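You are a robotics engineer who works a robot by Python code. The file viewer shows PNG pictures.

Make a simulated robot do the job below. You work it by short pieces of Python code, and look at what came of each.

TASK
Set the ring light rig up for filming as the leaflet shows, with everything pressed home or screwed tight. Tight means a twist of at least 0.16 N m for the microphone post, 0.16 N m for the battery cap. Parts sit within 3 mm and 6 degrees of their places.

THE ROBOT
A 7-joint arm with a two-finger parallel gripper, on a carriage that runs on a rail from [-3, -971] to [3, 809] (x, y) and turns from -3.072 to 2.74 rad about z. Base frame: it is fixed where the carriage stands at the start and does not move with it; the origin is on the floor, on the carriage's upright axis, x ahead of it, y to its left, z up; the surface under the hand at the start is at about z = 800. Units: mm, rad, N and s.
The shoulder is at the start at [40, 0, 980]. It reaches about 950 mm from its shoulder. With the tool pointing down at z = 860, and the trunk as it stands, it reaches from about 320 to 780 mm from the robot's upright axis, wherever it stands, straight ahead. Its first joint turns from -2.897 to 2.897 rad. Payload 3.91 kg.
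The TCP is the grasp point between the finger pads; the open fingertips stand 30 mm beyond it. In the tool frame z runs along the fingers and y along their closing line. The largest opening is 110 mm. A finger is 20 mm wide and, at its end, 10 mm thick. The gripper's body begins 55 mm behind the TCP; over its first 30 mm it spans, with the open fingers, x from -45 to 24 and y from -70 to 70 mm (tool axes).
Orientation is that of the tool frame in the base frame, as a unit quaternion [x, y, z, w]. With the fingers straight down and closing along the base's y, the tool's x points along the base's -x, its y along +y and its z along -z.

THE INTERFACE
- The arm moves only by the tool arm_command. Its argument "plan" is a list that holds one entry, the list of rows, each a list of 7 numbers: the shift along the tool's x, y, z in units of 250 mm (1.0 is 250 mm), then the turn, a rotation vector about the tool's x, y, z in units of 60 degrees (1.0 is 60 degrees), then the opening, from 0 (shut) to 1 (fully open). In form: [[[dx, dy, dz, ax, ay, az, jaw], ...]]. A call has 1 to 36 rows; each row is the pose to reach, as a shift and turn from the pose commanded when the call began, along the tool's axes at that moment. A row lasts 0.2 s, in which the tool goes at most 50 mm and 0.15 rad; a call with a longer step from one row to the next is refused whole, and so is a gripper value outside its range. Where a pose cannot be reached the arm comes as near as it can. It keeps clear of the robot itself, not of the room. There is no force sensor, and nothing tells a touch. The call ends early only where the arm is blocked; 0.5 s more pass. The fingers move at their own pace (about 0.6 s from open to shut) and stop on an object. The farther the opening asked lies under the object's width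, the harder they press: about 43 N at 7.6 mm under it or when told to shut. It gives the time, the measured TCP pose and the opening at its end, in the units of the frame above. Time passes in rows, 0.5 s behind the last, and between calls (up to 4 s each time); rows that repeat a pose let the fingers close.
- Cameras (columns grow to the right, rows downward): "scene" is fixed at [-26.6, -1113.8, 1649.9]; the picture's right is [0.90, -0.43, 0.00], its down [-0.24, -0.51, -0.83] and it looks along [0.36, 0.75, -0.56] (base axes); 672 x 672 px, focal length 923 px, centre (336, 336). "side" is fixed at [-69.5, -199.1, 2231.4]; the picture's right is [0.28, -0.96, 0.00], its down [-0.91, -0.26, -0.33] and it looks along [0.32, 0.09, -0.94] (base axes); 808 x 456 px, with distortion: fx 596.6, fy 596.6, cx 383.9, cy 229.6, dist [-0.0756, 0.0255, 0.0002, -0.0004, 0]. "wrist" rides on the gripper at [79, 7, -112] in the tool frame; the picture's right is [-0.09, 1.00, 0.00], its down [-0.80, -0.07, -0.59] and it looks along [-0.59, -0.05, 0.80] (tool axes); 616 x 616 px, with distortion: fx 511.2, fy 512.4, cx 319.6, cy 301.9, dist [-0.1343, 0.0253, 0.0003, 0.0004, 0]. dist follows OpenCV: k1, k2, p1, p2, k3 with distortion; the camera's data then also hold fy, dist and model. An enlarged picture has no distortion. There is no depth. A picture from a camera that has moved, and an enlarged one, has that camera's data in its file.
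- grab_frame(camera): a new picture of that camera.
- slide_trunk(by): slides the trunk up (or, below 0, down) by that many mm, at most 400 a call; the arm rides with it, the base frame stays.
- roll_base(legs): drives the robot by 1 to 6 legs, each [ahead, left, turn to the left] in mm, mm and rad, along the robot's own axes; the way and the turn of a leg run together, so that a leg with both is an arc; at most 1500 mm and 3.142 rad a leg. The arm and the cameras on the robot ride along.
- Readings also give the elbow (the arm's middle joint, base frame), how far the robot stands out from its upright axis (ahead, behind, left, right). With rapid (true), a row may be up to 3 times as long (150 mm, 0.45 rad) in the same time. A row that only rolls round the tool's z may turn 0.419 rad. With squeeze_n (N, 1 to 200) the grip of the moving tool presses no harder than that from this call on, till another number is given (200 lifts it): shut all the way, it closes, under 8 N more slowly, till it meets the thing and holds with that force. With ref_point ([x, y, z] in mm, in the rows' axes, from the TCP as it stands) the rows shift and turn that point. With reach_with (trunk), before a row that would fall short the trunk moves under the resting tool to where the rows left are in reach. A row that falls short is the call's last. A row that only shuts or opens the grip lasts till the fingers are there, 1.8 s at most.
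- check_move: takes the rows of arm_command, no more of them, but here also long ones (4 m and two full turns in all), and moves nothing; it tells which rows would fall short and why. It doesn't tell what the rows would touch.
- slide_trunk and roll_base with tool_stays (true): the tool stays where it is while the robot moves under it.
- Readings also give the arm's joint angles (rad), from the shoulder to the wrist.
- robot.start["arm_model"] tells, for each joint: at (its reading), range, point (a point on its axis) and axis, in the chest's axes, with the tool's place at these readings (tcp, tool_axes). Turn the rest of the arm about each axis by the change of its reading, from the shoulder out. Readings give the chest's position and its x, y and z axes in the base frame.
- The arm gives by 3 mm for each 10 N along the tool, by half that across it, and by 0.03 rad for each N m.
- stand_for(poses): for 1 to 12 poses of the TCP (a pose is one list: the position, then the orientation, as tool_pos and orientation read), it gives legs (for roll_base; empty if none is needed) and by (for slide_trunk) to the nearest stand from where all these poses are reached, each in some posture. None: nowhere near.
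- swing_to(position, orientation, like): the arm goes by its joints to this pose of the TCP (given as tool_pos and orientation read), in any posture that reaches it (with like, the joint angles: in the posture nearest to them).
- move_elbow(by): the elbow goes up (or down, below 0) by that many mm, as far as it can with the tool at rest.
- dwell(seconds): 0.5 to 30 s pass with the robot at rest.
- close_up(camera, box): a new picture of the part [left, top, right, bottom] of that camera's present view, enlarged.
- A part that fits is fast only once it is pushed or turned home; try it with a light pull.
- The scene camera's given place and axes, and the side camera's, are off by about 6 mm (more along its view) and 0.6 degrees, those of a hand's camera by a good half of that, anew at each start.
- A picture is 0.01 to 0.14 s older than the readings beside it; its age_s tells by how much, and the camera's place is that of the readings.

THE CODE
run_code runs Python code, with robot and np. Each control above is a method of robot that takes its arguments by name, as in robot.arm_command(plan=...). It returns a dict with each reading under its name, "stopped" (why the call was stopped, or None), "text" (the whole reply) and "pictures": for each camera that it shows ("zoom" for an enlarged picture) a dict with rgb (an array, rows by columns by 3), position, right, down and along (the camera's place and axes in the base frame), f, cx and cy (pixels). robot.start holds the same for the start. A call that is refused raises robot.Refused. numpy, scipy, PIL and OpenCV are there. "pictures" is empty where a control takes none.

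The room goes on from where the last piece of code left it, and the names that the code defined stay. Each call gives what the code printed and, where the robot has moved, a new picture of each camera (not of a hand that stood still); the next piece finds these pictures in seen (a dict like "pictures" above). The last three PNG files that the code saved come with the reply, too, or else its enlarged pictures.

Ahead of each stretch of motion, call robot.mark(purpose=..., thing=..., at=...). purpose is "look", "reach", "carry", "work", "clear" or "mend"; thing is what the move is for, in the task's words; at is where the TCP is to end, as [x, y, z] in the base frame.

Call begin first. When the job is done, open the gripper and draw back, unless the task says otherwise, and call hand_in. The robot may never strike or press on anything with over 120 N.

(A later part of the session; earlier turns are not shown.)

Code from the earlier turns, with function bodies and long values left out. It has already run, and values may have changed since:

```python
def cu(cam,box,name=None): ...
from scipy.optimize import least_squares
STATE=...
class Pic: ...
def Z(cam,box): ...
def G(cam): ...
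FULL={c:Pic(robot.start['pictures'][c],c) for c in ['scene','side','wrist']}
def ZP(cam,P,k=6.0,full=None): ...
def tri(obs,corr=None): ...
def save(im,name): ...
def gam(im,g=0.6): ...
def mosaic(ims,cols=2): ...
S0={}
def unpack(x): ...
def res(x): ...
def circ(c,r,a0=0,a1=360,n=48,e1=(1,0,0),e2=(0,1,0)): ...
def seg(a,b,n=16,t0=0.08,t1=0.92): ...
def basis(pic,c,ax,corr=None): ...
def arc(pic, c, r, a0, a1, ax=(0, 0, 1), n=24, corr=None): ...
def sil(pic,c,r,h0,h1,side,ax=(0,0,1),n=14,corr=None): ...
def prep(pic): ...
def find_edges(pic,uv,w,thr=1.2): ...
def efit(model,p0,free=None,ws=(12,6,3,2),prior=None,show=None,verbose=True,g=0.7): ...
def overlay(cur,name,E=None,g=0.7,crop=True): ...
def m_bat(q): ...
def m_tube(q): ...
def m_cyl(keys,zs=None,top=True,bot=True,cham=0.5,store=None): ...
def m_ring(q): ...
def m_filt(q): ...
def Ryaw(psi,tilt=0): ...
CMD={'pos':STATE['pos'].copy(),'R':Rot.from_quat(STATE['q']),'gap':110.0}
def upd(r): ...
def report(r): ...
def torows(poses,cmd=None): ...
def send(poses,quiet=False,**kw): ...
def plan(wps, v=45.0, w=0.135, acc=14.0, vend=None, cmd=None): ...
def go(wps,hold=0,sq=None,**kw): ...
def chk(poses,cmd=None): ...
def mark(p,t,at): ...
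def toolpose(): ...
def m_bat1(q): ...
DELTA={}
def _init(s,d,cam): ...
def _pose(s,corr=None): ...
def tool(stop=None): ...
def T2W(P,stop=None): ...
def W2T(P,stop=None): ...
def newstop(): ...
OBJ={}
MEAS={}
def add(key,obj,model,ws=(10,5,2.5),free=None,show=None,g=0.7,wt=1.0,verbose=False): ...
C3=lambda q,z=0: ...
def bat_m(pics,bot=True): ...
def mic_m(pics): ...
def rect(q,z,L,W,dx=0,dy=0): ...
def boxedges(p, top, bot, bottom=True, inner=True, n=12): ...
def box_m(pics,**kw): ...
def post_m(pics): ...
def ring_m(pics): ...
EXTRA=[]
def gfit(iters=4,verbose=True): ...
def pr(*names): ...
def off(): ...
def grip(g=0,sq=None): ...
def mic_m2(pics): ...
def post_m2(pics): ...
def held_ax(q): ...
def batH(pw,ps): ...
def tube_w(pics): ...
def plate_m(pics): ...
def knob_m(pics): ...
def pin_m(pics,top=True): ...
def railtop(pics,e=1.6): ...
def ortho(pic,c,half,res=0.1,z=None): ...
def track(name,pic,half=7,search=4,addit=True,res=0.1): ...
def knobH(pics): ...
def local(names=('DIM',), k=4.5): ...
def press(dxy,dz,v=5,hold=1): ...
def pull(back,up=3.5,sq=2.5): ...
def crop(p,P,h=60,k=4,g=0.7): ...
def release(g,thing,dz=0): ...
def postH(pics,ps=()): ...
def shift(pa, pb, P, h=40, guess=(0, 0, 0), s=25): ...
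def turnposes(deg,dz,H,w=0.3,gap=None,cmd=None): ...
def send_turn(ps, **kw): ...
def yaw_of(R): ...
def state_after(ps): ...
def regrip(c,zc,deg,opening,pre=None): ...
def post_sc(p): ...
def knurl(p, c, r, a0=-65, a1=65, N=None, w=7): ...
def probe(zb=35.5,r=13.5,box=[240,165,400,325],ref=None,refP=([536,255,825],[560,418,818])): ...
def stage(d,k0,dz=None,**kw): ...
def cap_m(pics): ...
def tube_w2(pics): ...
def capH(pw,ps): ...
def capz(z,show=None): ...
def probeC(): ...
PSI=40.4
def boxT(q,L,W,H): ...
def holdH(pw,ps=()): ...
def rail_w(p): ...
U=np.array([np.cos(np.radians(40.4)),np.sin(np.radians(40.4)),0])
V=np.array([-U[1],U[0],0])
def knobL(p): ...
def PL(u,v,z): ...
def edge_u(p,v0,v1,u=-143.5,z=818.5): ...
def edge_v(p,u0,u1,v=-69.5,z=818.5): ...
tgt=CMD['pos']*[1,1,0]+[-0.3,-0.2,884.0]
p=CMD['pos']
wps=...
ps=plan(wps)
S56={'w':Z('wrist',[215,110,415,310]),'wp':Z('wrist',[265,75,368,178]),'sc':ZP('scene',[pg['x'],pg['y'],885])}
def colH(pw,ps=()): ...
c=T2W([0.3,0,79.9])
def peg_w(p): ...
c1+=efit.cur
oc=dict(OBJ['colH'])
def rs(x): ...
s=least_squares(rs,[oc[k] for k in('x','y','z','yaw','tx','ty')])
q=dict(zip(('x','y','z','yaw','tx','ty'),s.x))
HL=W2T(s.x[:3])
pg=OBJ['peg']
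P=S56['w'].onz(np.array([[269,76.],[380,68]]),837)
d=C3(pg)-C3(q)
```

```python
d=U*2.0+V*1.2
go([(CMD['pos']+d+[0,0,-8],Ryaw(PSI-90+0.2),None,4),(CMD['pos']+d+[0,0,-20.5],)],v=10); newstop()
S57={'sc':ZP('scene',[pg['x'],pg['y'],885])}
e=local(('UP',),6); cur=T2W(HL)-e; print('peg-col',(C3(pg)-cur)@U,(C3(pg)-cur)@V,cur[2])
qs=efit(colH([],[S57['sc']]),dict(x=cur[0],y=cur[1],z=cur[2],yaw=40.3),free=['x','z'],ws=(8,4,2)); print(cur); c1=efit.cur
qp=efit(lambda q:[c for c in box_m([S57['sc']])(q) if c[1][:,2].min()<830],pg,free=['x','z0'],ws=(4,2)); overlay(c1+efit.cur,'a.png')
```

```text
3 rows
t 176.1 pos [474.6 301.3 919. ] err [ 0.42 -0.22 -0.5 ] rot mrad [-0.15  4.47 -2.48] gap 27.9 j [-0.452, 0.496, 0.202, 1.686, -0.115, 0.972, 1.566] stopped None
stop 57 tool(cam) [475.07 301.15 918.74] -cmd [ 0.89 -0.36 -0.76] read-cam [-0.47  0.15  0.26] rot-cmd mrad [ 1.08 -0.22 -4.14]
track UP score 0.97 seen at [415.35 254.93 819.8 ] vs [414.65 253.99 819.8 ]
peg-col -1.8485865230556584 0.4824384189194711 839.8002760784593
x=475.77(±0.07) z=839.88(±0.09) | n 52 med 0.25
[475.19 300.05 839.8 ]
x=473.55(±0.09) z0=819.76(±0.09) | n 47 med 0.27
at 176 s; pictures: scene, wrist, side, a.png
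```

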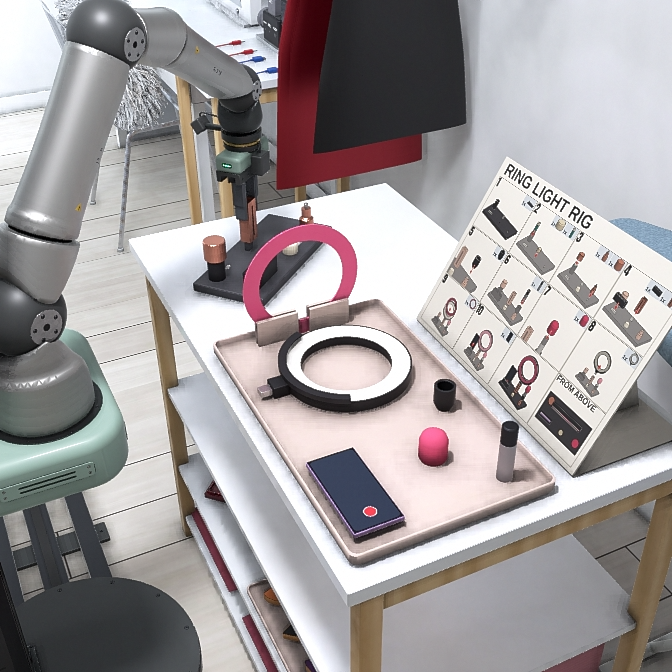

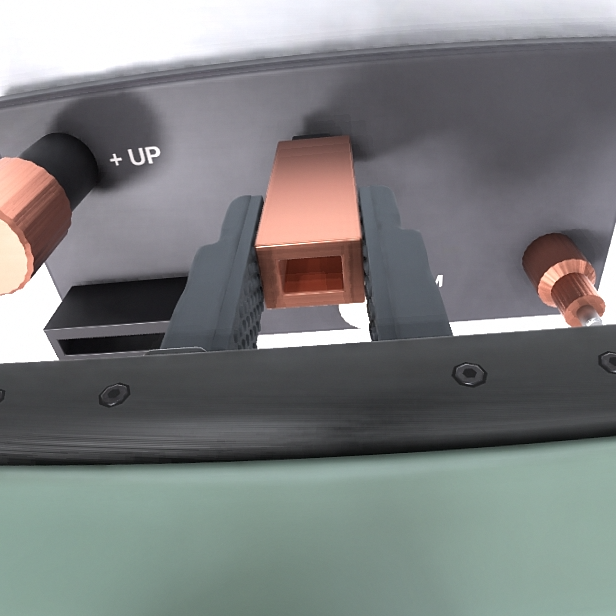

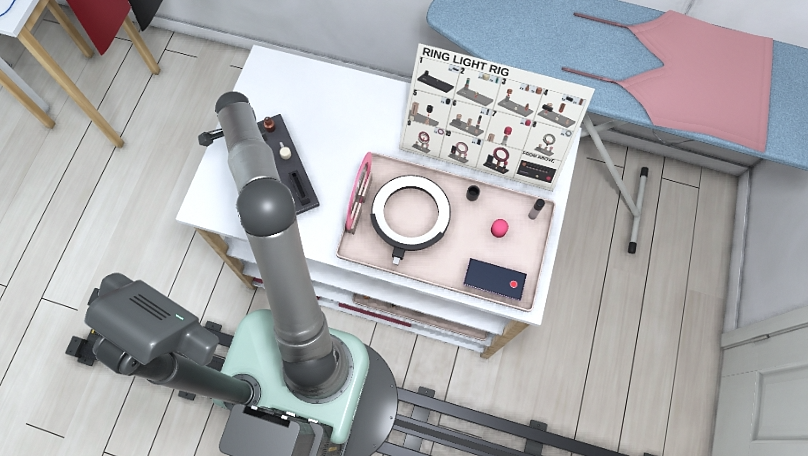

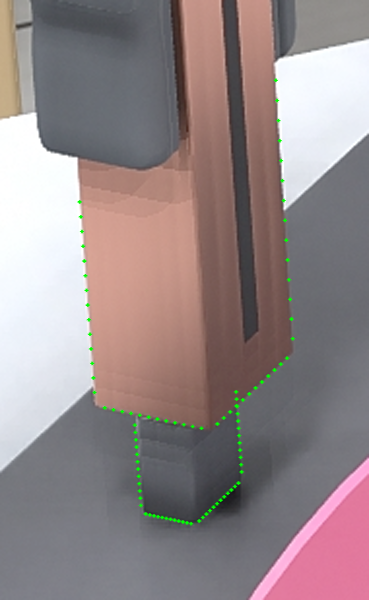

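```python
d=-U*1.9+V*0.7
send([(CMD['pos']+d+[0,0,-1.2],CMD['R'],0)]); newstop()
S58={'sc':ZP('scene',[pg['x'],pg['y'],885])}
e=local(('UP',),6); cur=T2W(HL)-e; du,dv=(C3(pg)-cur)@U,(C3(pg)-cur)@V; print('peg-col',du,dv,cur[2])
qs=efit(colH([],[S58['sc']]),dict(x=cur[0],y=cur[1],z=cur[2],yaw=40.3),free=['x','z'],ws=(8,4,2)); dx=473.55-qs['x']-(pg['x']-cur[0]); print(cur,dx)
dv-=dx*0.8; print(du,dv)
if max(abs(du),abs(dv))<1.1:
    mark('work','ring light column',CMD['pos']+[0,0,-19])
    d=(U*du+V*dv)*0.8; press(d[:2],qs['z']-819.8+7.5,v=4); newstop(); print(T2W(HL))
    S59={'sc':ZP('scene',[pg['x'],pg['y'],885])}; qs=efit(colH([],[S59['sc']]),dict(x=pg['x'],y=pg['y'],z=820.3,yaw=40.4),free=['x','z'],ws=(8,4,2),show='a.png')
```

```text
t 176.8 pos [472.2 301.6 918. ] err [-0.08  0.78 -0.3 ] rot mrad [0.84 1.82 1.99] gap 27.9 j [-0.452, 0.49, 0.206, 1.696, -0.115, 0.967, 1.559] stopped None
stop 58 tool(cam) [471.91 299.31 918.14] -cmd [-0.37 -1.51 -0.16] read-cam [ 0.29  2.29 -0.14] rot-cmd mrad [ 1.6 -1.   4.4]
track UP score 0.98 seen at [414.25 253.63 819.8 ] vs [414.65 253.99 819.8 ]
peg-col -0.00395633444647141 -0.4320211770893665 839.2035202816705
x=473.39(±0.08) z=838.62(±0.09) | n 52 med 0.26
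[473.2  299.55 839.2 ] -0.11666689808697583
-0.00395633444647141 -0.33868765861978584
t 178.8 pos [472.9 302.  900.4] err [0.44 1.39 8.42] rot mrad [0.   0.   1.99] gap 27.9 j [-0.459, 0.518, 0.197, 1.71, -0.122, 0.925, 1.564] stopped None
stop 59 tool(cam) [473.92 299.72 898.99] -cmd [ 1.46 -0.89  7.01] read-cam [-1.02  2.28  1.41] rot-cmd mrad [-0.45 -1.4   5.35]
[474.84 299.44 820.06]
x=473.57(±0.08) z=819.70(±0.09) | n 52 med 0.23
at 179 s; pictures: scene, wrist, side, a.png
```

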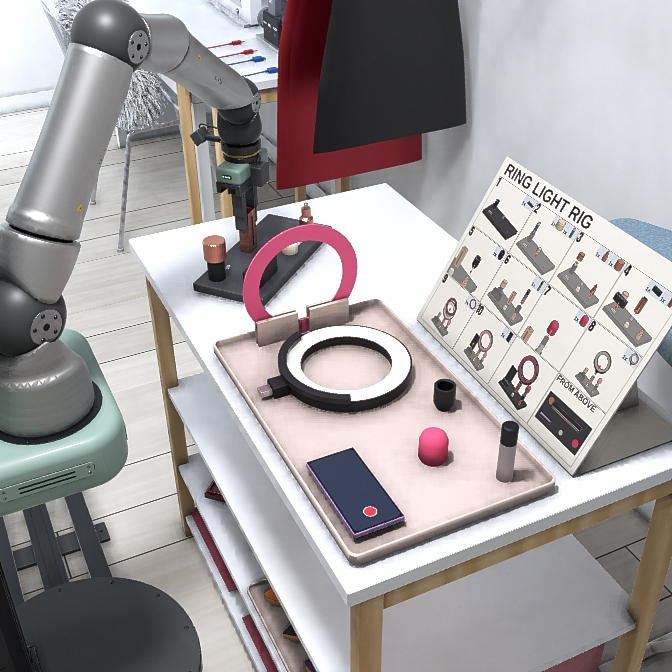

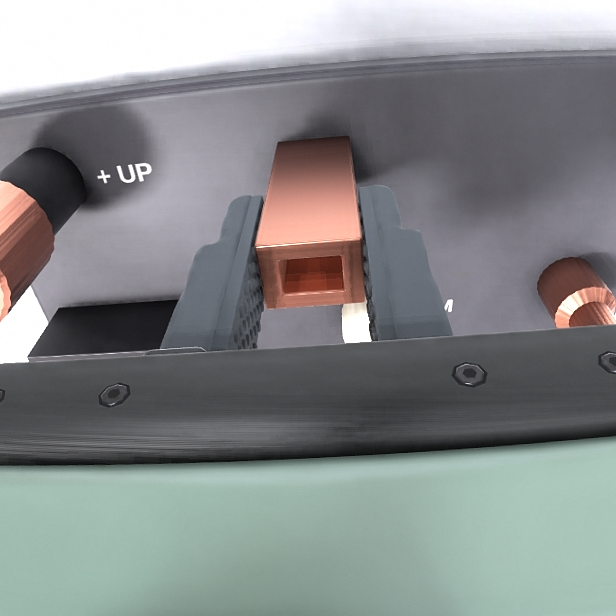

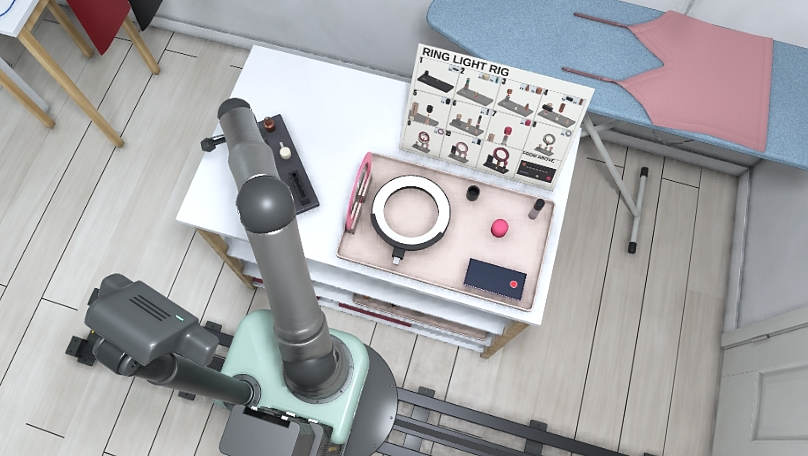

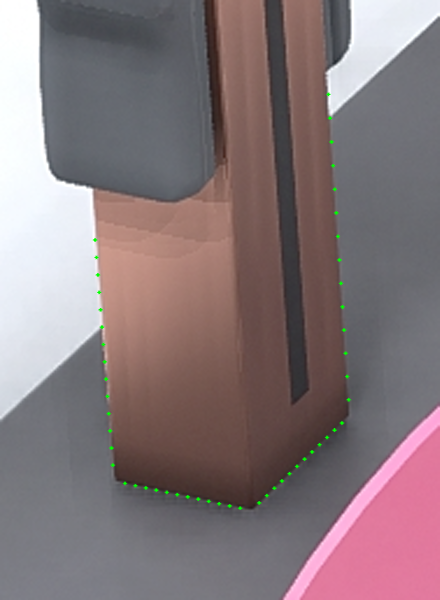

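```python
pull(7.4,up=2.8); newstop()
S60={'sc':ZP('scene',[pg['x'],pg['y'],885])}; qs=efit(colH([],[S60['sc']]),dict(x=pg['x'],y=pg['y'],z=820.3,yaw=40.4),free=['x','z'],ws=(8,4,2))
assert qs['z']<820.3
release(44,'ring light column',-2)
cu_=OBJ['cup']; p=CMD['pos'].copy(); pr('cup')
wps=[((p[0],p[1],1000),None,None,40),((500,130,1075),None,None,70),((545,-90,1075),None,None,80),((cu_['x'],cu_['y'],990),None,48,50),((cu_['x'],cu_['y'],890),)]
ps=plan(wps); chk(ps); print(len(ps),min(q[0][2] for q in ps if -40<q[0][1]<100)-30)
mark('reach','microphone clip',(cu_['x'],cu_['y'],850))
r=send(ps); newstop()
S61={'w':Z('wrist',[240,110,390,260])}
def cup_m(pics): return lambda q:[c for p in pics for c in [(p,sil(p,C3(q),q['r'],820,841,s)) for s in(-1,1)]+[(p,arc(p,C3(q,q['zt']),q['r'],100,260,n=40))]]
q=efit(cup_m([S61['w']]),OBJ['cup'],free=['x','y'],ws=(20,10,4),show='a.png',g=0.5); print(W2T(C3(q,830)),off())
```

```text
t 180.4 pos [473.  301.9 900.9] err [ 0.54  1.29 -1.28] rot mrad [0.   0.   4.64] gap 28.0 j [-0.457, 0.513, 0.197, 1.716, -0.12, 0.923, 1.56] stopped None
stop 60 tool(cam) [473.95 299.54 899.42] -cmd [ 1.5  -1.07 -2.76] read-cam [-0.95  2.36  1.48] rot-cmd mrad [ 1.15 -2.09  6.27]
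x=473.57(±0.08) z=819.72(±0.09) | n 52 med 0.22
cup x=563.94 y=-241.91 r=15.88 zt=843.61
every row is in reach
21 1044.6040345644499
t 185.6 pos [ 564.4 -241.3  888. ] err [ 0.46  0.61 -2.  ] rot mrad [ 5.31  1.96 -0.67] gap 48.0 j [0.382, 0.642, -0.073, 1.518, 0.056, 0.986, 0.389] stopped None
stop 61 tool(cam) [ 564.08 -242.53  888.31] -cmd [ 0.14 -0.62 -1.69] read-cam [ 0.32  1.23 -0.31] rot-cmd mrad [5.56 0.66 0.6 ]
x=563.99(±0.02) y=-241.90(±0.02) | n 66 med 0.28
[ 0.26  0.15 58.31] [ 0.14 -0.62 -1.69]
at 186 s; pictures: scene, wrist, side, a.png
```

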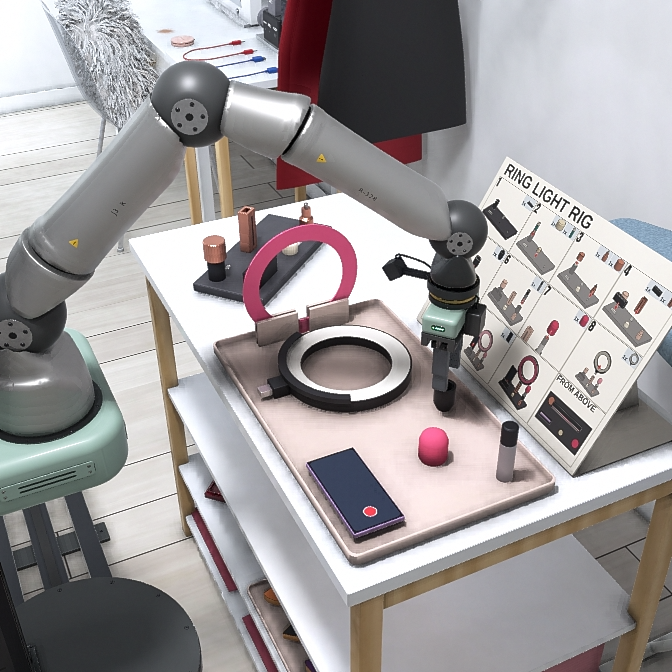

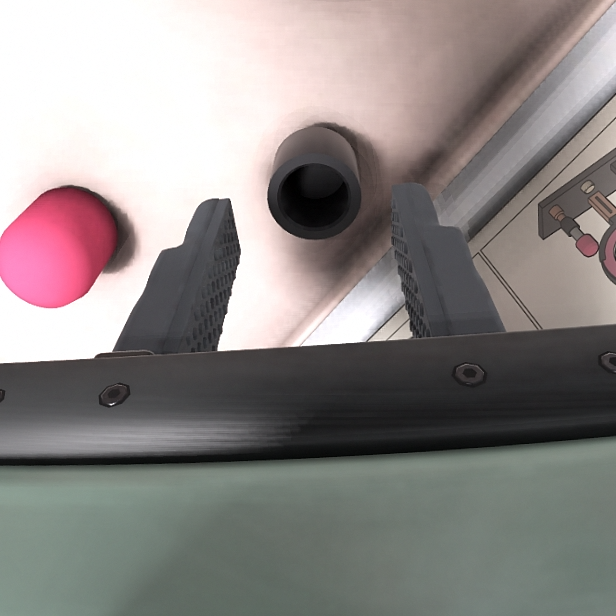

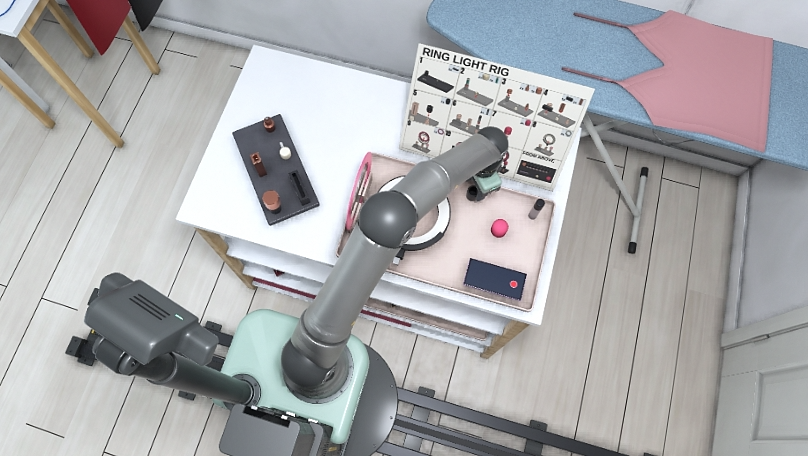

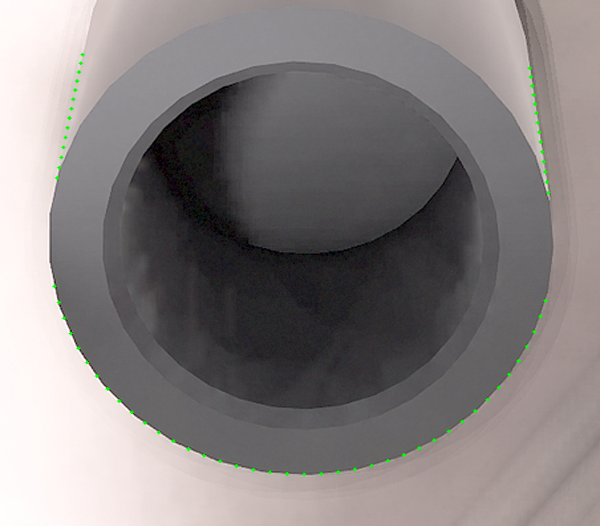

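```python
S61['wf']=Z('wrist',[0,175,140,315])
qc=efit(lambda q:[(S61['w'],arc(S61['w'],C3(q,843.6),q['rc'],0,360,n=40)),(S61['w'],arc(S61['w'],C3(q,842.4),q['rb'],-60,60)),(S61['w'],arc(S61['w'],C3(q,q['zf']),q['rb'],130,190))],dict(x=q['x'],y=q['y'],rc=12.5,rb=11.3,zf=819),ws=(20,10,4,2),show='b.png',g=0.4)
tgt=CMD['pos']*[1,1,0]+[0,0.2,851.3]
ps=plan([(tgt,None,44)],v=18); ps+=[(tgt,CMD['R'],0)]
send(ps); assert 28<STATE['gap']<34
newstop(); print(W2T(C3(OBJ['cup'],803.6)))
st=OBJ['stud']; p=CMD['pos']; PXY=np.array([601.1,322.5])
wps=[((p[0],p[1],990),None,None,60),((570,-90,1095),None,None,90),((590,160,1095),None,None,70),((*PXY,1030),None,None,40),((*PXY,942),)]
ps=plan(wps); chk(ps); print(len(ps),min(q[0][2] for q in ps if -20<q[0][1]<80)-47); mark('carry','microphone clip',(*PXY,911))
r=send(ps); newstop()
S63={'w':Z('wrist',[215,95,415,295]),'sc':ZP('scene',[*PXY,895])}; save(mosaic([gam(S63['w'].rgb),S63['sc']]),'a.png')
```

```text
x=564.03(±0.07) y=-241.17(±0.05) rc=11.78(±0.04) rb=11.40(±0.07) zf=820.28(±0.31) | n 67 med 0.82
t 187.1 pos [ 564.2 -239.7  850.8] err [ 0.26  2.01 -0.5 ] rot mrad [ 2.65  0.98 -0.67] gap 30.7 j [0.382, 0.693, -0.072, 1.546, 0.061, 0.908, 0.387] stopped None
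stop 62 tool(cam) [ 565.9  -241.78  850.63] -cmd [ 1.95 -0.07 -0.67] read-cam [-1.7   2.08  0.17] rot-cmd mrad [ 5.71 -0.    1.28]
[ 0.97 -1.74 47.03]
every row is in reach
22 1048.0
t 191.9 pos [601.  323.4 940.8] err [-0.1  0.9 -1.2] rot mrad [ 3.64 -1.67 -0.67] gap 30.7 j [-0.469, 0.778, 0.098, 1.119, -0.072, 1.246, 1.424] stopped None
stop 63 tool(cam) [598.96 321.26 940.19] -cmd [-2.14 -1.24 -1.81] read-cam [2.04 2.14 0.61] rot-cmd mrad [ 1.87 -0.17  0.48]
at 192 s; pictures: scene, wrist, side, b.png, a.png
```

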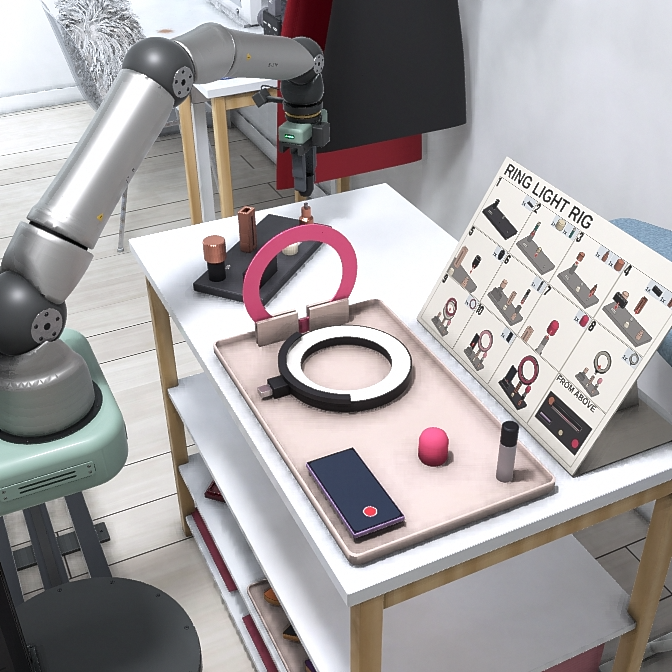

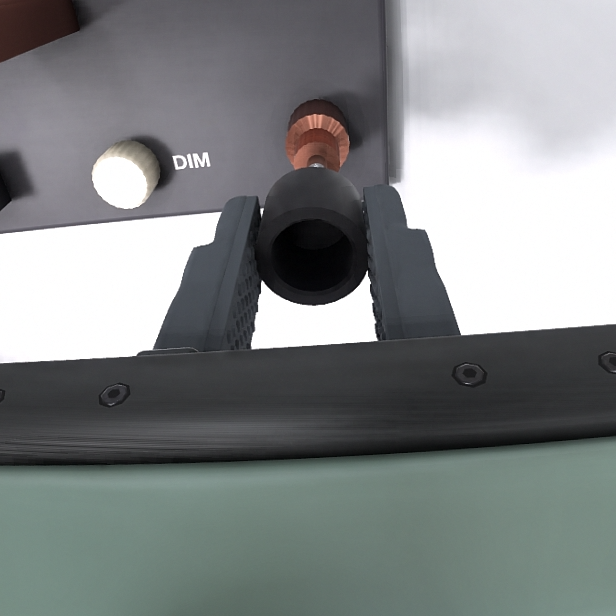

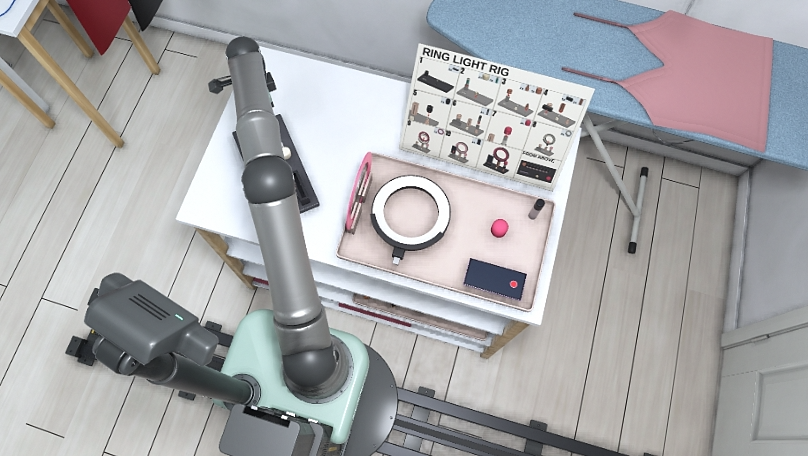

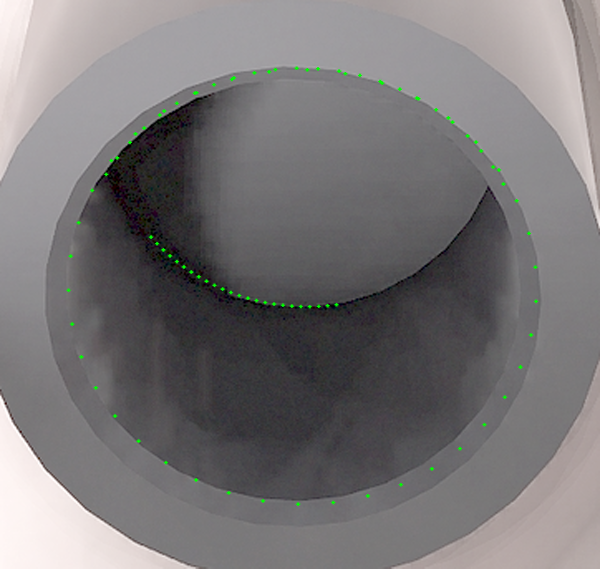

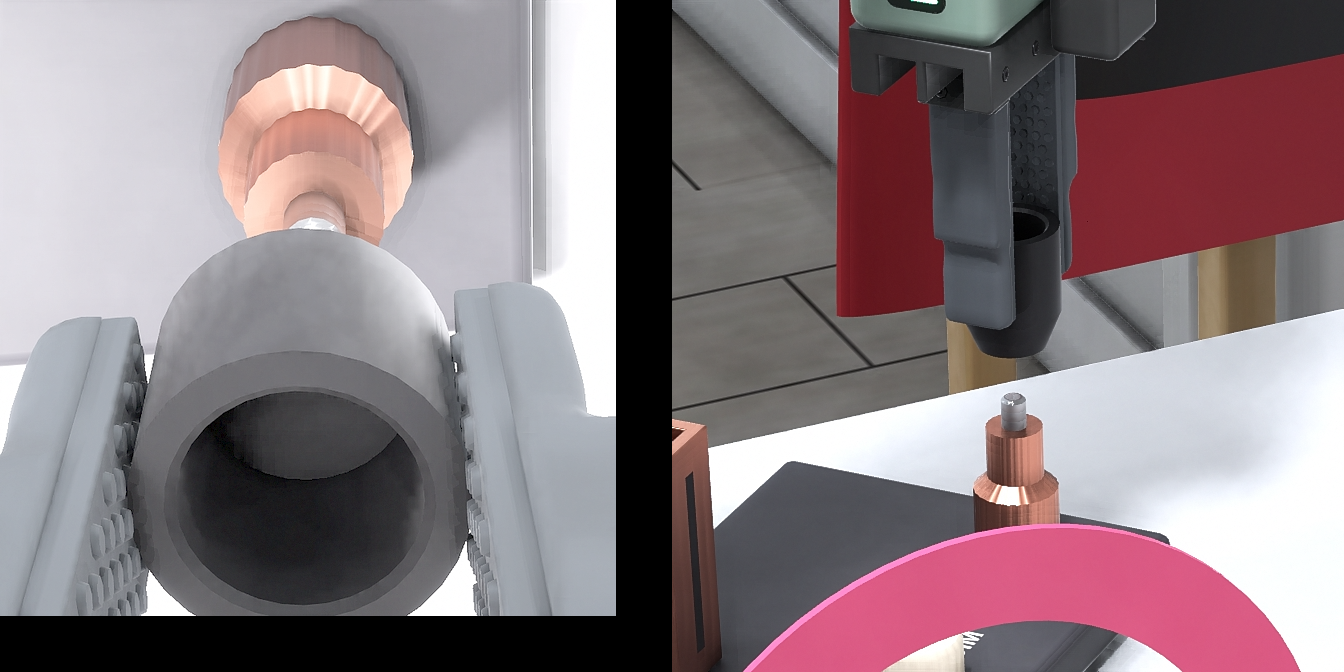

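```python
S63['wp']=Z('wrist',[265,85,370,190]); S63['wc']=Z('wrist',[235,155,395,315])
qb=efit(lambda q:[(S0['sc_p2'],arc(S0['sc_p2'],C3(OBJ['cup'],803.6),q['r0'],-60,60))],dict(r0=11.5),ws=(8,4,2)); R0CUP=qb['r0']
def postP(pw,ps=()):
    def m(q):
        B=OBJ['post']; c=C3(q,q['z']); h=B['z2']-B['z0']; o=[]
        for p in pw: o+=[(p,arc(p,c,B['r'],-65,65,n=40)),(p,arc(p,c+[0,0,q['h1']],B['r'],-100,100,n=50)),(p,arc(p,c+[0,0,h],B['r2'],-70,70,n=30))]
        for p in ps: o+=[(p,sil(p,c,B['r2'],30,42,s)) for s in(-1,1)]+[(p,arc(p,c+[0,0,h],B['r2'],-120,120,n=30)),(p,arc(p,c+[0,0,q['h1']],B['r'],-70,70))]
        return o
    return m
OBJ['postP']=dict(x=601.1,y=322.5,z=819.4,h1=24)
add('postP63s','postP',postP([],[S63['sc']]),free=['x','z','h1'],ws=(8,4,2),verbose=True); c1=efit.cur
add('postP63','postP',postP([S63['wp']]),free=['x','y','h1'],ws=(20,10,5),verbose=True); c1+=efit.cur
def cupH(pw,ps=()):
    def m(q):
        ax=held_ax(q); c=C3(q,q['z']); o=[]
        for p in pw: o+=[(p,arc(p,c+ax*40,15.9,140,220,ax,n=30)),(p,arc(p,c+ax*38.8,11.35,-60,60,ax,n=30)),(p,arc(p,c+ax*40,15.9,-50,50,ax,n=30)),(p,sil(p,c,15.9,16,22,-1,ax,n=6)),(p,sil(p,c,15.9,16,22,1,ax,n=6))]
        for p in ps: o+=[(p,arc(p,c,R0CUP,-60,60,ax)),(p,sil(p,c,15.9,14,24,1,ax))]
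        return o
    return m
c=T2W([0.5,0,46.8]); OBJ['cupH']=dict(x=c[0],y=c[1],z=c[2],tx=0,ty=0)
add('cupH63','cupH',cupH([S63['wc']]),free=['x','y','z'],ws=(14,7,3),verbose=True); c1+=efit.cur
add('cupH63s','cupH',cupH([],[S63['sc']]),free=['x','z'],ws=(8,4,2),verbose=True); c1+=efit.cur
EXTRA.append(({('o','cupH')},lambda:np.array([OBJ['cupH']['tx'],OBJ['cupH']['ty']])/5))
EXTRA.append(({('o','postP'),('o','stud')},lambda:np.array([OBJ['postP'][k]-OBJ['stud'][k] for k in 'xy'])/0.3))
e=local(('DIM',),6); overlay(c1,'a.png',g=0.5); gfit(verbose=False); pr('postP','cupH'); HU=W2T([OBJ['cupH'][k] for k in 'xyz']); print(HU,DELTA[63])
```

```text
r0=11.23(±0.09) | n 23 med 0.21
x=601.09(±0.06) z=819.34(±0.10) h1=23.83(±0.13) | n 84 med 0.24
x=599.44(±0.02) y=321.94(±0.02) h1=23.97(±0.12) | n 123 med 0.96
x=599.06(±0.04) y=321.27(±0.06) z=893.43(±0.10) | n 105 med 0.51
x=600.68(±0.12) z=893.36(±0.09) | n 40 med 0.24
track DIM score 0.91 seen at [558.57 274.37 819.69] vs [560.07 274.7  819.69]
postP x=600.79 y=322.20 z=819.42 h1=23.86
cupH x=600.42 y=321.43 z=893.44 tx=-2.66 ty=0.63
[-0.29  0.03 46.93] [ 0.89  0.2   0.14  0.47 -1.51  0.62]
at 192 s; pictures: a.png
```

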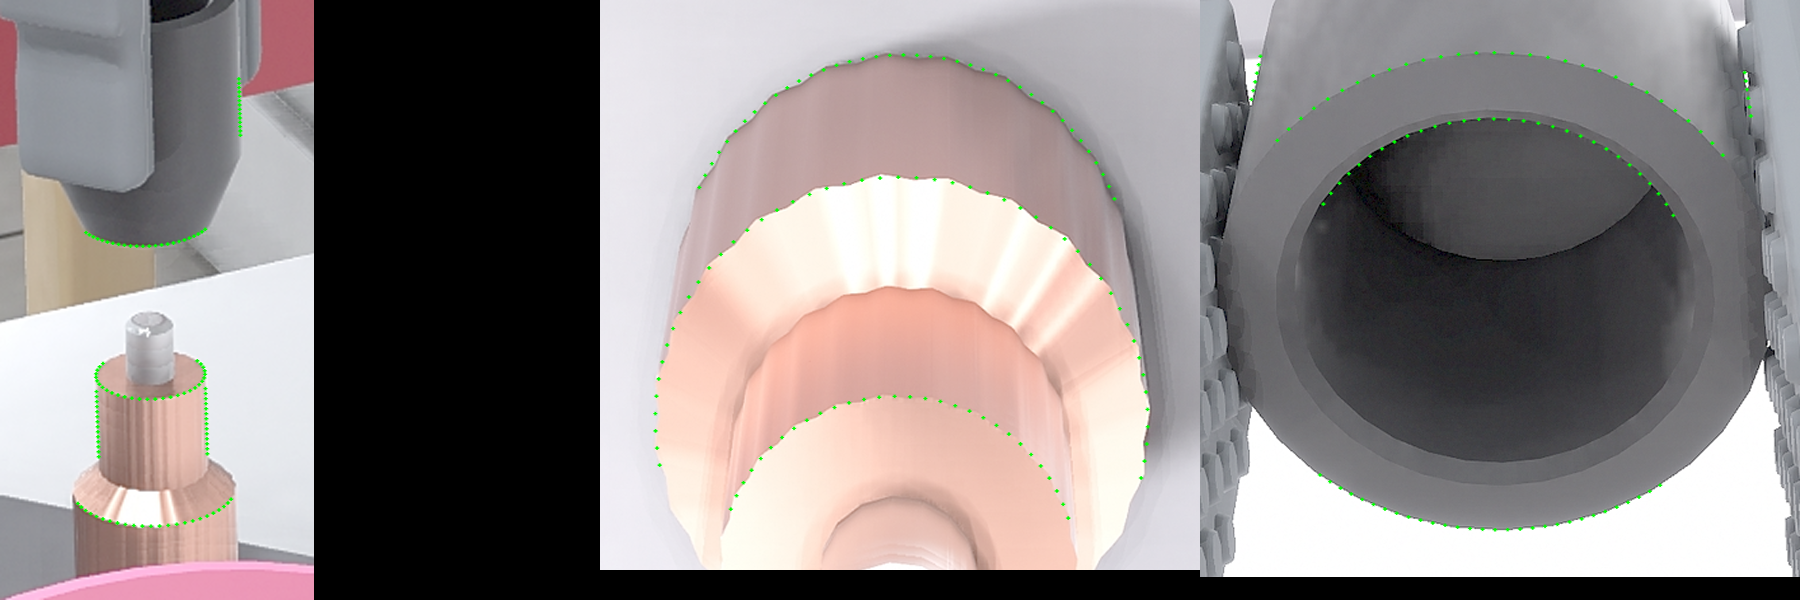

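```python
pp=OBJ['postP']; d=np.array([0.35,0.6,0])
go([(CMD['pos']+d+[0,0,-17],)],v=10); newstop()
def cupcheck(z):
    sc=ZP('scene',[*PXY,895]); wp=ZP('wrist',[*PXY,835],5.8,FULL['wrist'])
    qp=efit(lambda q:[(wp,arc(wp,C3(q,pp['z']),13.54,-65,65,n=40)),(wp,arc(wp,C3(q,pp['z']+23.86),13.54,-50,50,n=40))],dict(x=pp['x'],y=pp['y']),ws=(25,12,5)); c1=efit.cur
    cur=T2W(HU); d=C3(qp)-cur*[1,1,0]
    qs=efit(cupH([],[sc]),dict(x=pp['x']-d[0],y=pp['y']-d[1],z=z),free=['x','z'],ws=(8,4,2)); overlay(c1+efit.cur,'a.png',g=0.5)
    dx=pp['x']+0.2-qs['x']-d[0]; du,dv=d@U,d@V-dx*0.7; print('wrist',d@U,d@V,'scene dx',dx,'->',du,dv,qs['z']); return du,dv,qs['z']
du,dv,z=cupcheck(876.5)
if max(abs(du),abs(dv))<1.0:
    mark('work','microphone clip',CMD['pos']+[0,0,-12])
    d=(U*du+V*dv)*0.8; press(d[:2],z-864.3+7.5,v=4); newstop(); print(T2W(HU))
    S65={'sc':ZP('scene',[*PXY,895])}; qs=efit(cupH([],[S65['sc']]),dict(x=pp['x'],y=pp['y'],z=864.5),free=['x','z'],ws=(8,4,2),show='b.png',g=0.5)
```

```text
3 rows
t 192.9 pos [599.9 323.5 923.8] err [-1.55  0.4  -1.2 ] rot mrad [ 3.64 -1.67 -0.67] gap 30.7 j [-0.471, 0.794, 0.094, 1.136, -0.072, 1.213, 1.426] stopped None
stop 64 tool(cam) [601.36 322.08 923.9 ] -cmd [-0.09 -1.02 -1.1 ] read-cam [-1.46  1.42 -0.1 ] rot-cmd mrad [ 2.49 -1.35  2.08]
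x=601.33(±0.03) y=322.15(±0.02) | n 80 med 1.21
x=601.01(±0.11) z=878.23(±0.11) | n 35 med 0.25
wrist -0.14152095518337224 0.31563147386754975 scene dx 0.2913800788556955 -> -0.14152095518337224 0.11166541866856292 878.2310360831984
t 194.7 pos [601.7 323.2 912.9] err [0.39 0.11 9.33] rot mrad [ 4.47  0.15 -0.67] gap 30.7 j [-0.471, 0.808, 0.094, 1.15, -0.07, 1.185, 1.424] stopped None
stop 65 tool(cam) [600.19 322.72 910.62] -cmd [-1.12 -0.38  7.05] read-cam [1.51 0.48 2.28] rot-cmd mrad [ 5.7  -1.88  1.53]
[600.49 322.79 863.69]
x=600.75(±0.12) z=864.49(±0.09) | n 38 med 0.17
at 195 s; pictures: scene, wrist, side, a.png, b.png
```

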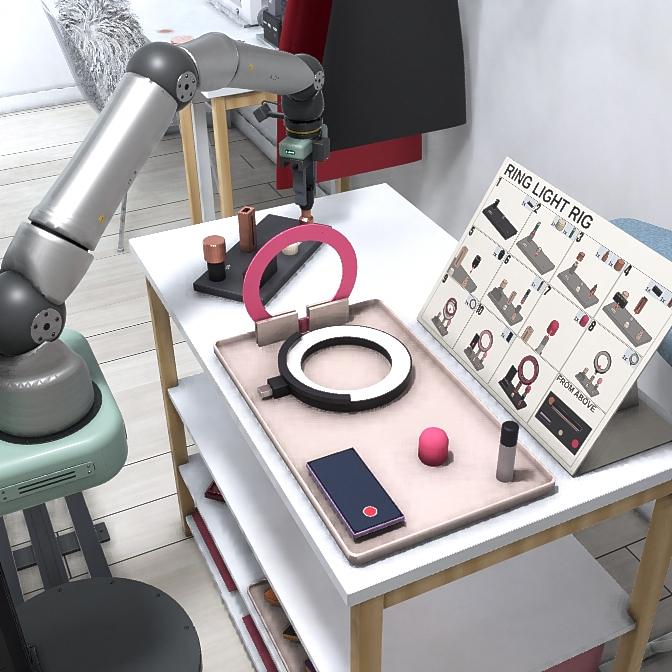

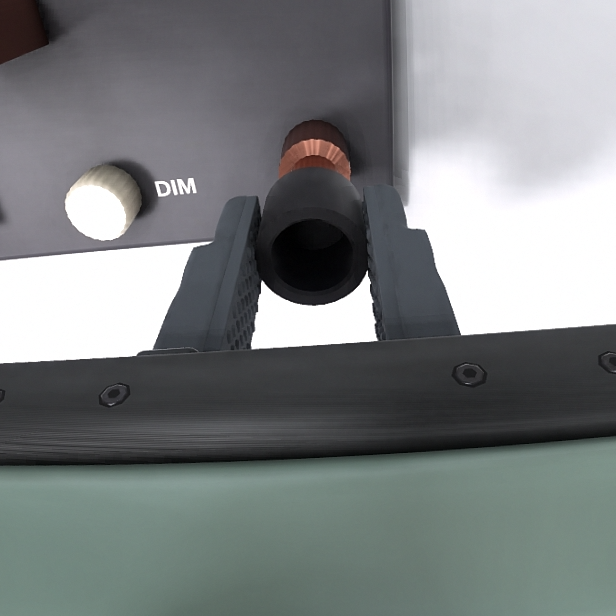

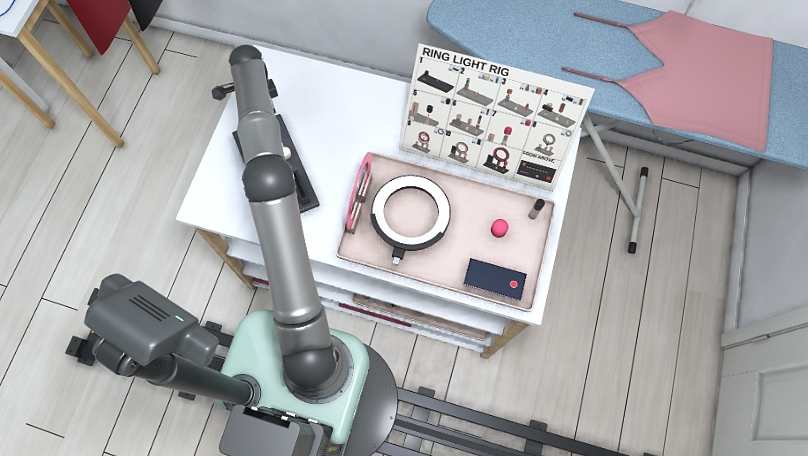

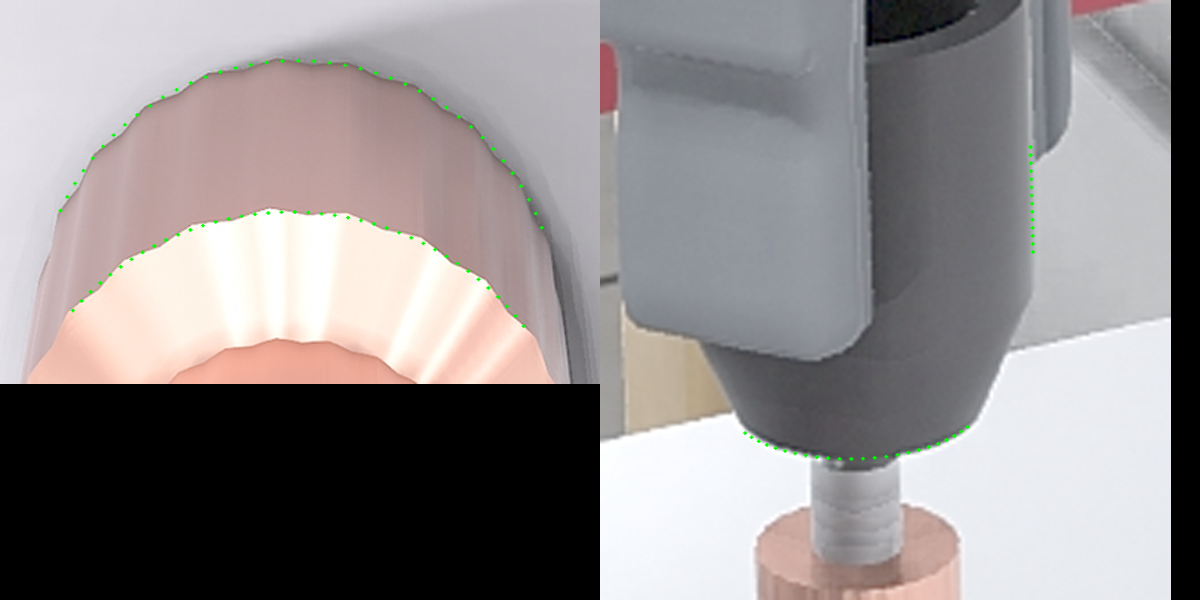

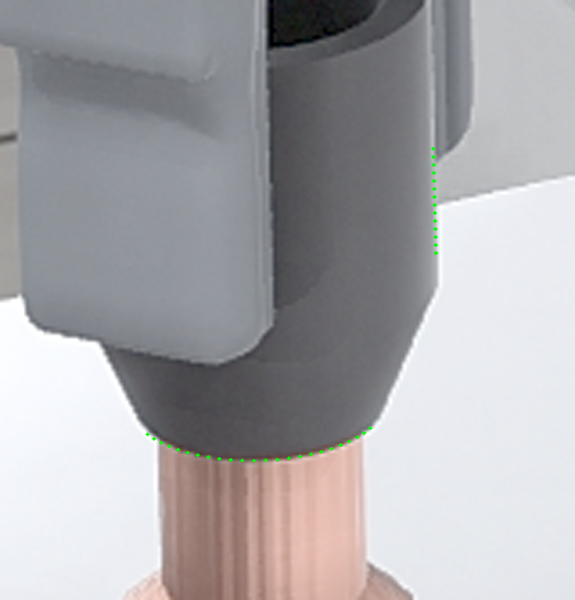

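```python
pull(7.5,up=2.8); newstop()
S66={'sc':ZP('scene',[*PXY,895])}; qs=efit(cupH([],[S66['sc']]),dict(x=pp['x'],y=pp['y'],z=864.8),free=['x','z'],ws=(10,5,2))
assert qs['z']<865.1
release(46,'microphone clip',-2)
mi=OBJ['mic']; p=CMD['pos'].copy(); pr('mic')
wps=[((p[0],p[1],1010),None,None,40),((590,140,1075),None,None,70),((570,-150,1075),None,None,100),((mi['x'],mi['y'],1020),None,40,50),((mi['x'],mi['y'],942),)]
ps=plan(wps); chk(ps); print(len(ps),min(q[0][2] for q in ps if -40<q[0][1]<100)-30)
mark('reach','microphone',(mi['x'],mi['y'],888))
r=send(ps); newstop()
S67={'w':Z('wrist',[245,90,385,230])}
q=efit(mic_m([S67['w']]),OBJ['mic'],free=['x','y'],ws=(20,10,4),show='a.png',g=0.5); print(W2T(C3(q,875)),off())
```

```text
t 196.2 pos [601.9 323.2 913. ] err [ 0.59  0.11 -0.87] rot mrad [1.67 3.63 0.17] gap 31.7 j [-0.473, 0.805, 0.093, 1.152, -0.07, 1.187, 1.424] stopped None
stop 66 tool(cam) [600.1  323.43 911.81] -cmd [-1.2   0.33 -2.06] read-cam [ 1.8  -0.23  1.19] rot-cmd mrad [2.75 0.22 2.38]
x=600.80(±0.13) z=864.52(±0.09) | n 38 med 0.18
mic x=558.33 y=-403.45 r=10.95 zt=892.99 zb=865.66 z0=803.08
every row is in reach
24 1044.483111397374
t 202.0 pos [ 560.4 -404.   941.3] err [ 2.07 -0.55 -0.7 ] rot mrad [2.65 0.98 1.99] gap 40.4 j [0.607, 0.817, -0.105, 1.045, 0.08, 1.286, 0.157] stopped None
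stop 67 tool(cam) [ 560.06 -405.15  941.31] -cmd [ 1.73 -1.7  -0.69] read-cam [ 0.34  1.15 -0.01] rot-cmd mrad [4.93 1.61 4.1 ]
x=559.57(±0.03) y=-404.56(±0.04) | n 95 med 0.92
[ 0.45 -0.11 66.31] [ 1.73 -1.7  -0.69]
at 202 s; pictures: scene, wrist, side, a.png
```

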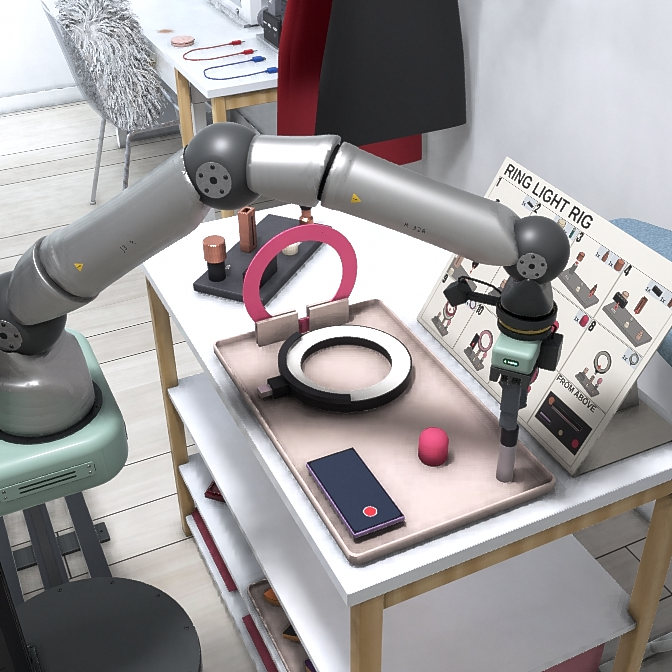

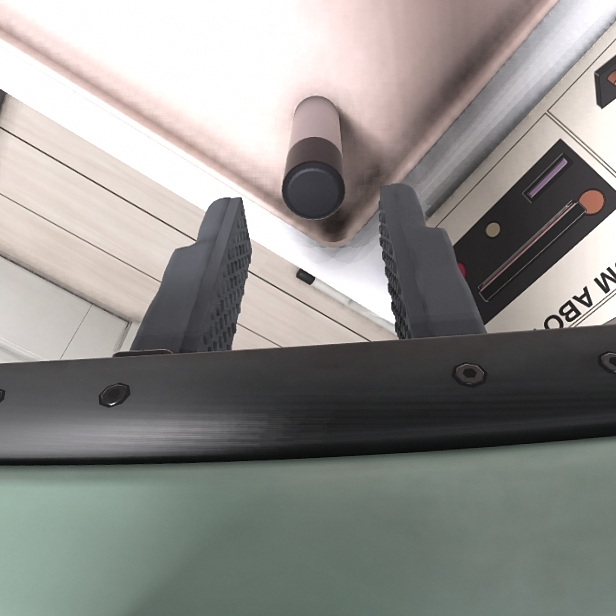

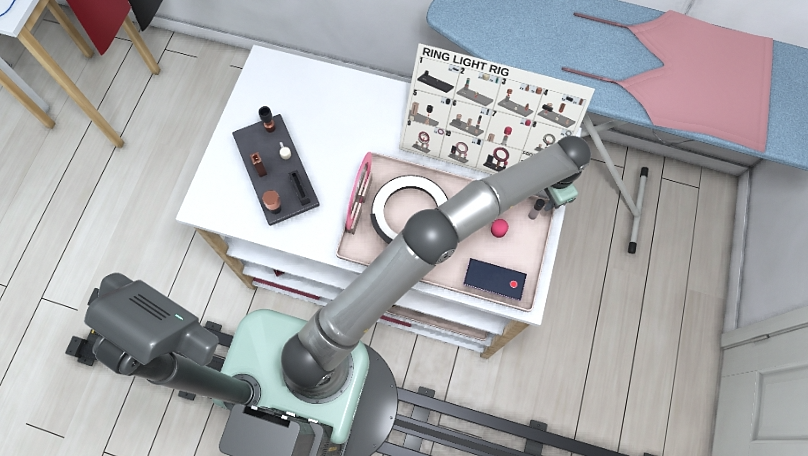

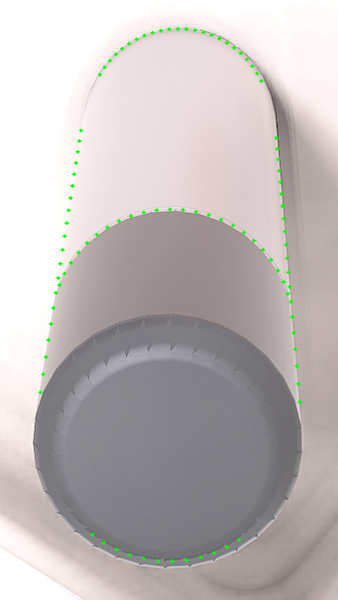

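```python
tgt=CMD['pos']*[1,1,0]+[-0.3,0.2,888.7]
ps=plan([(tgt,None,34)],v=18); ps+=[(tgt,CMD['R'],0)]
send(ps); assert 18<STATE['gap']<24
newstop(); print(W2T(C3(OBJ['mic'],803.5)))
p=CMD['pos']
wps=[((p[0],p[1],1000),None,None,60),((560,-130,1128),None,None,100),((585,150,1128),None,None,70),((*PXY,1080),None,None,35),((*PXY,1003),)]
ps=plan(wps); r=chk(ps); print(len(ps),min(q[0][2] for q in ps if -20<q[0][1]<80)-85); assert 'every row' in r['text']
mark('carry','microphone',(*PXY,965))
r=send(ps); newstop()
S69={'w':Z('wrist',[215,85,415,285]),'sc':ZP('scene',[*PXY,925])}; save(mosaic([gam(S69['w'].rgb),S69['sc']]),'a.png')
```

```text
t 203.8 pos [ 557.8 -402.7  889.3] err [-0.23  0.55  0.6 ] rot mrad [2.65 0.98 3.8 ] gap 21.1 j [0.606, 0.855, -0.103, 1.126, 0.086, 1.169, 0.152] stopped None
stop 68 tool(cam) [ 559.72 -402.96  888.9 ] -cmd [1.69 0.28 0.2 ] read-cam [-1.92  0.26  0.4 ] rot-cmd mrad [ 3.27 -0.14  3.56]
[ 0.34 -1.56 85.39]
every row is in reach
25 1043.0
t 209.2 pos [ 600.5  322.7 1003.4] err [-0.6  0.2  0.4] rot mrad [2.65 0.98 1.99] gap 21.1 j [-0.468, 0.75, 0.106, 0.993, -0.072, 1.401, 1.419] stopped None
stop 69 tool(cam) [ 601.39  321.28 1002.3 ] -cmd [ 0.29 -1.22 -0.7 ] read-cam [-0.89  1.42  1.1 ] rot-cmd mrad [4.23 2.88 2.15]
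at 209 s; pictures: scene, wrist, side, a.png
```

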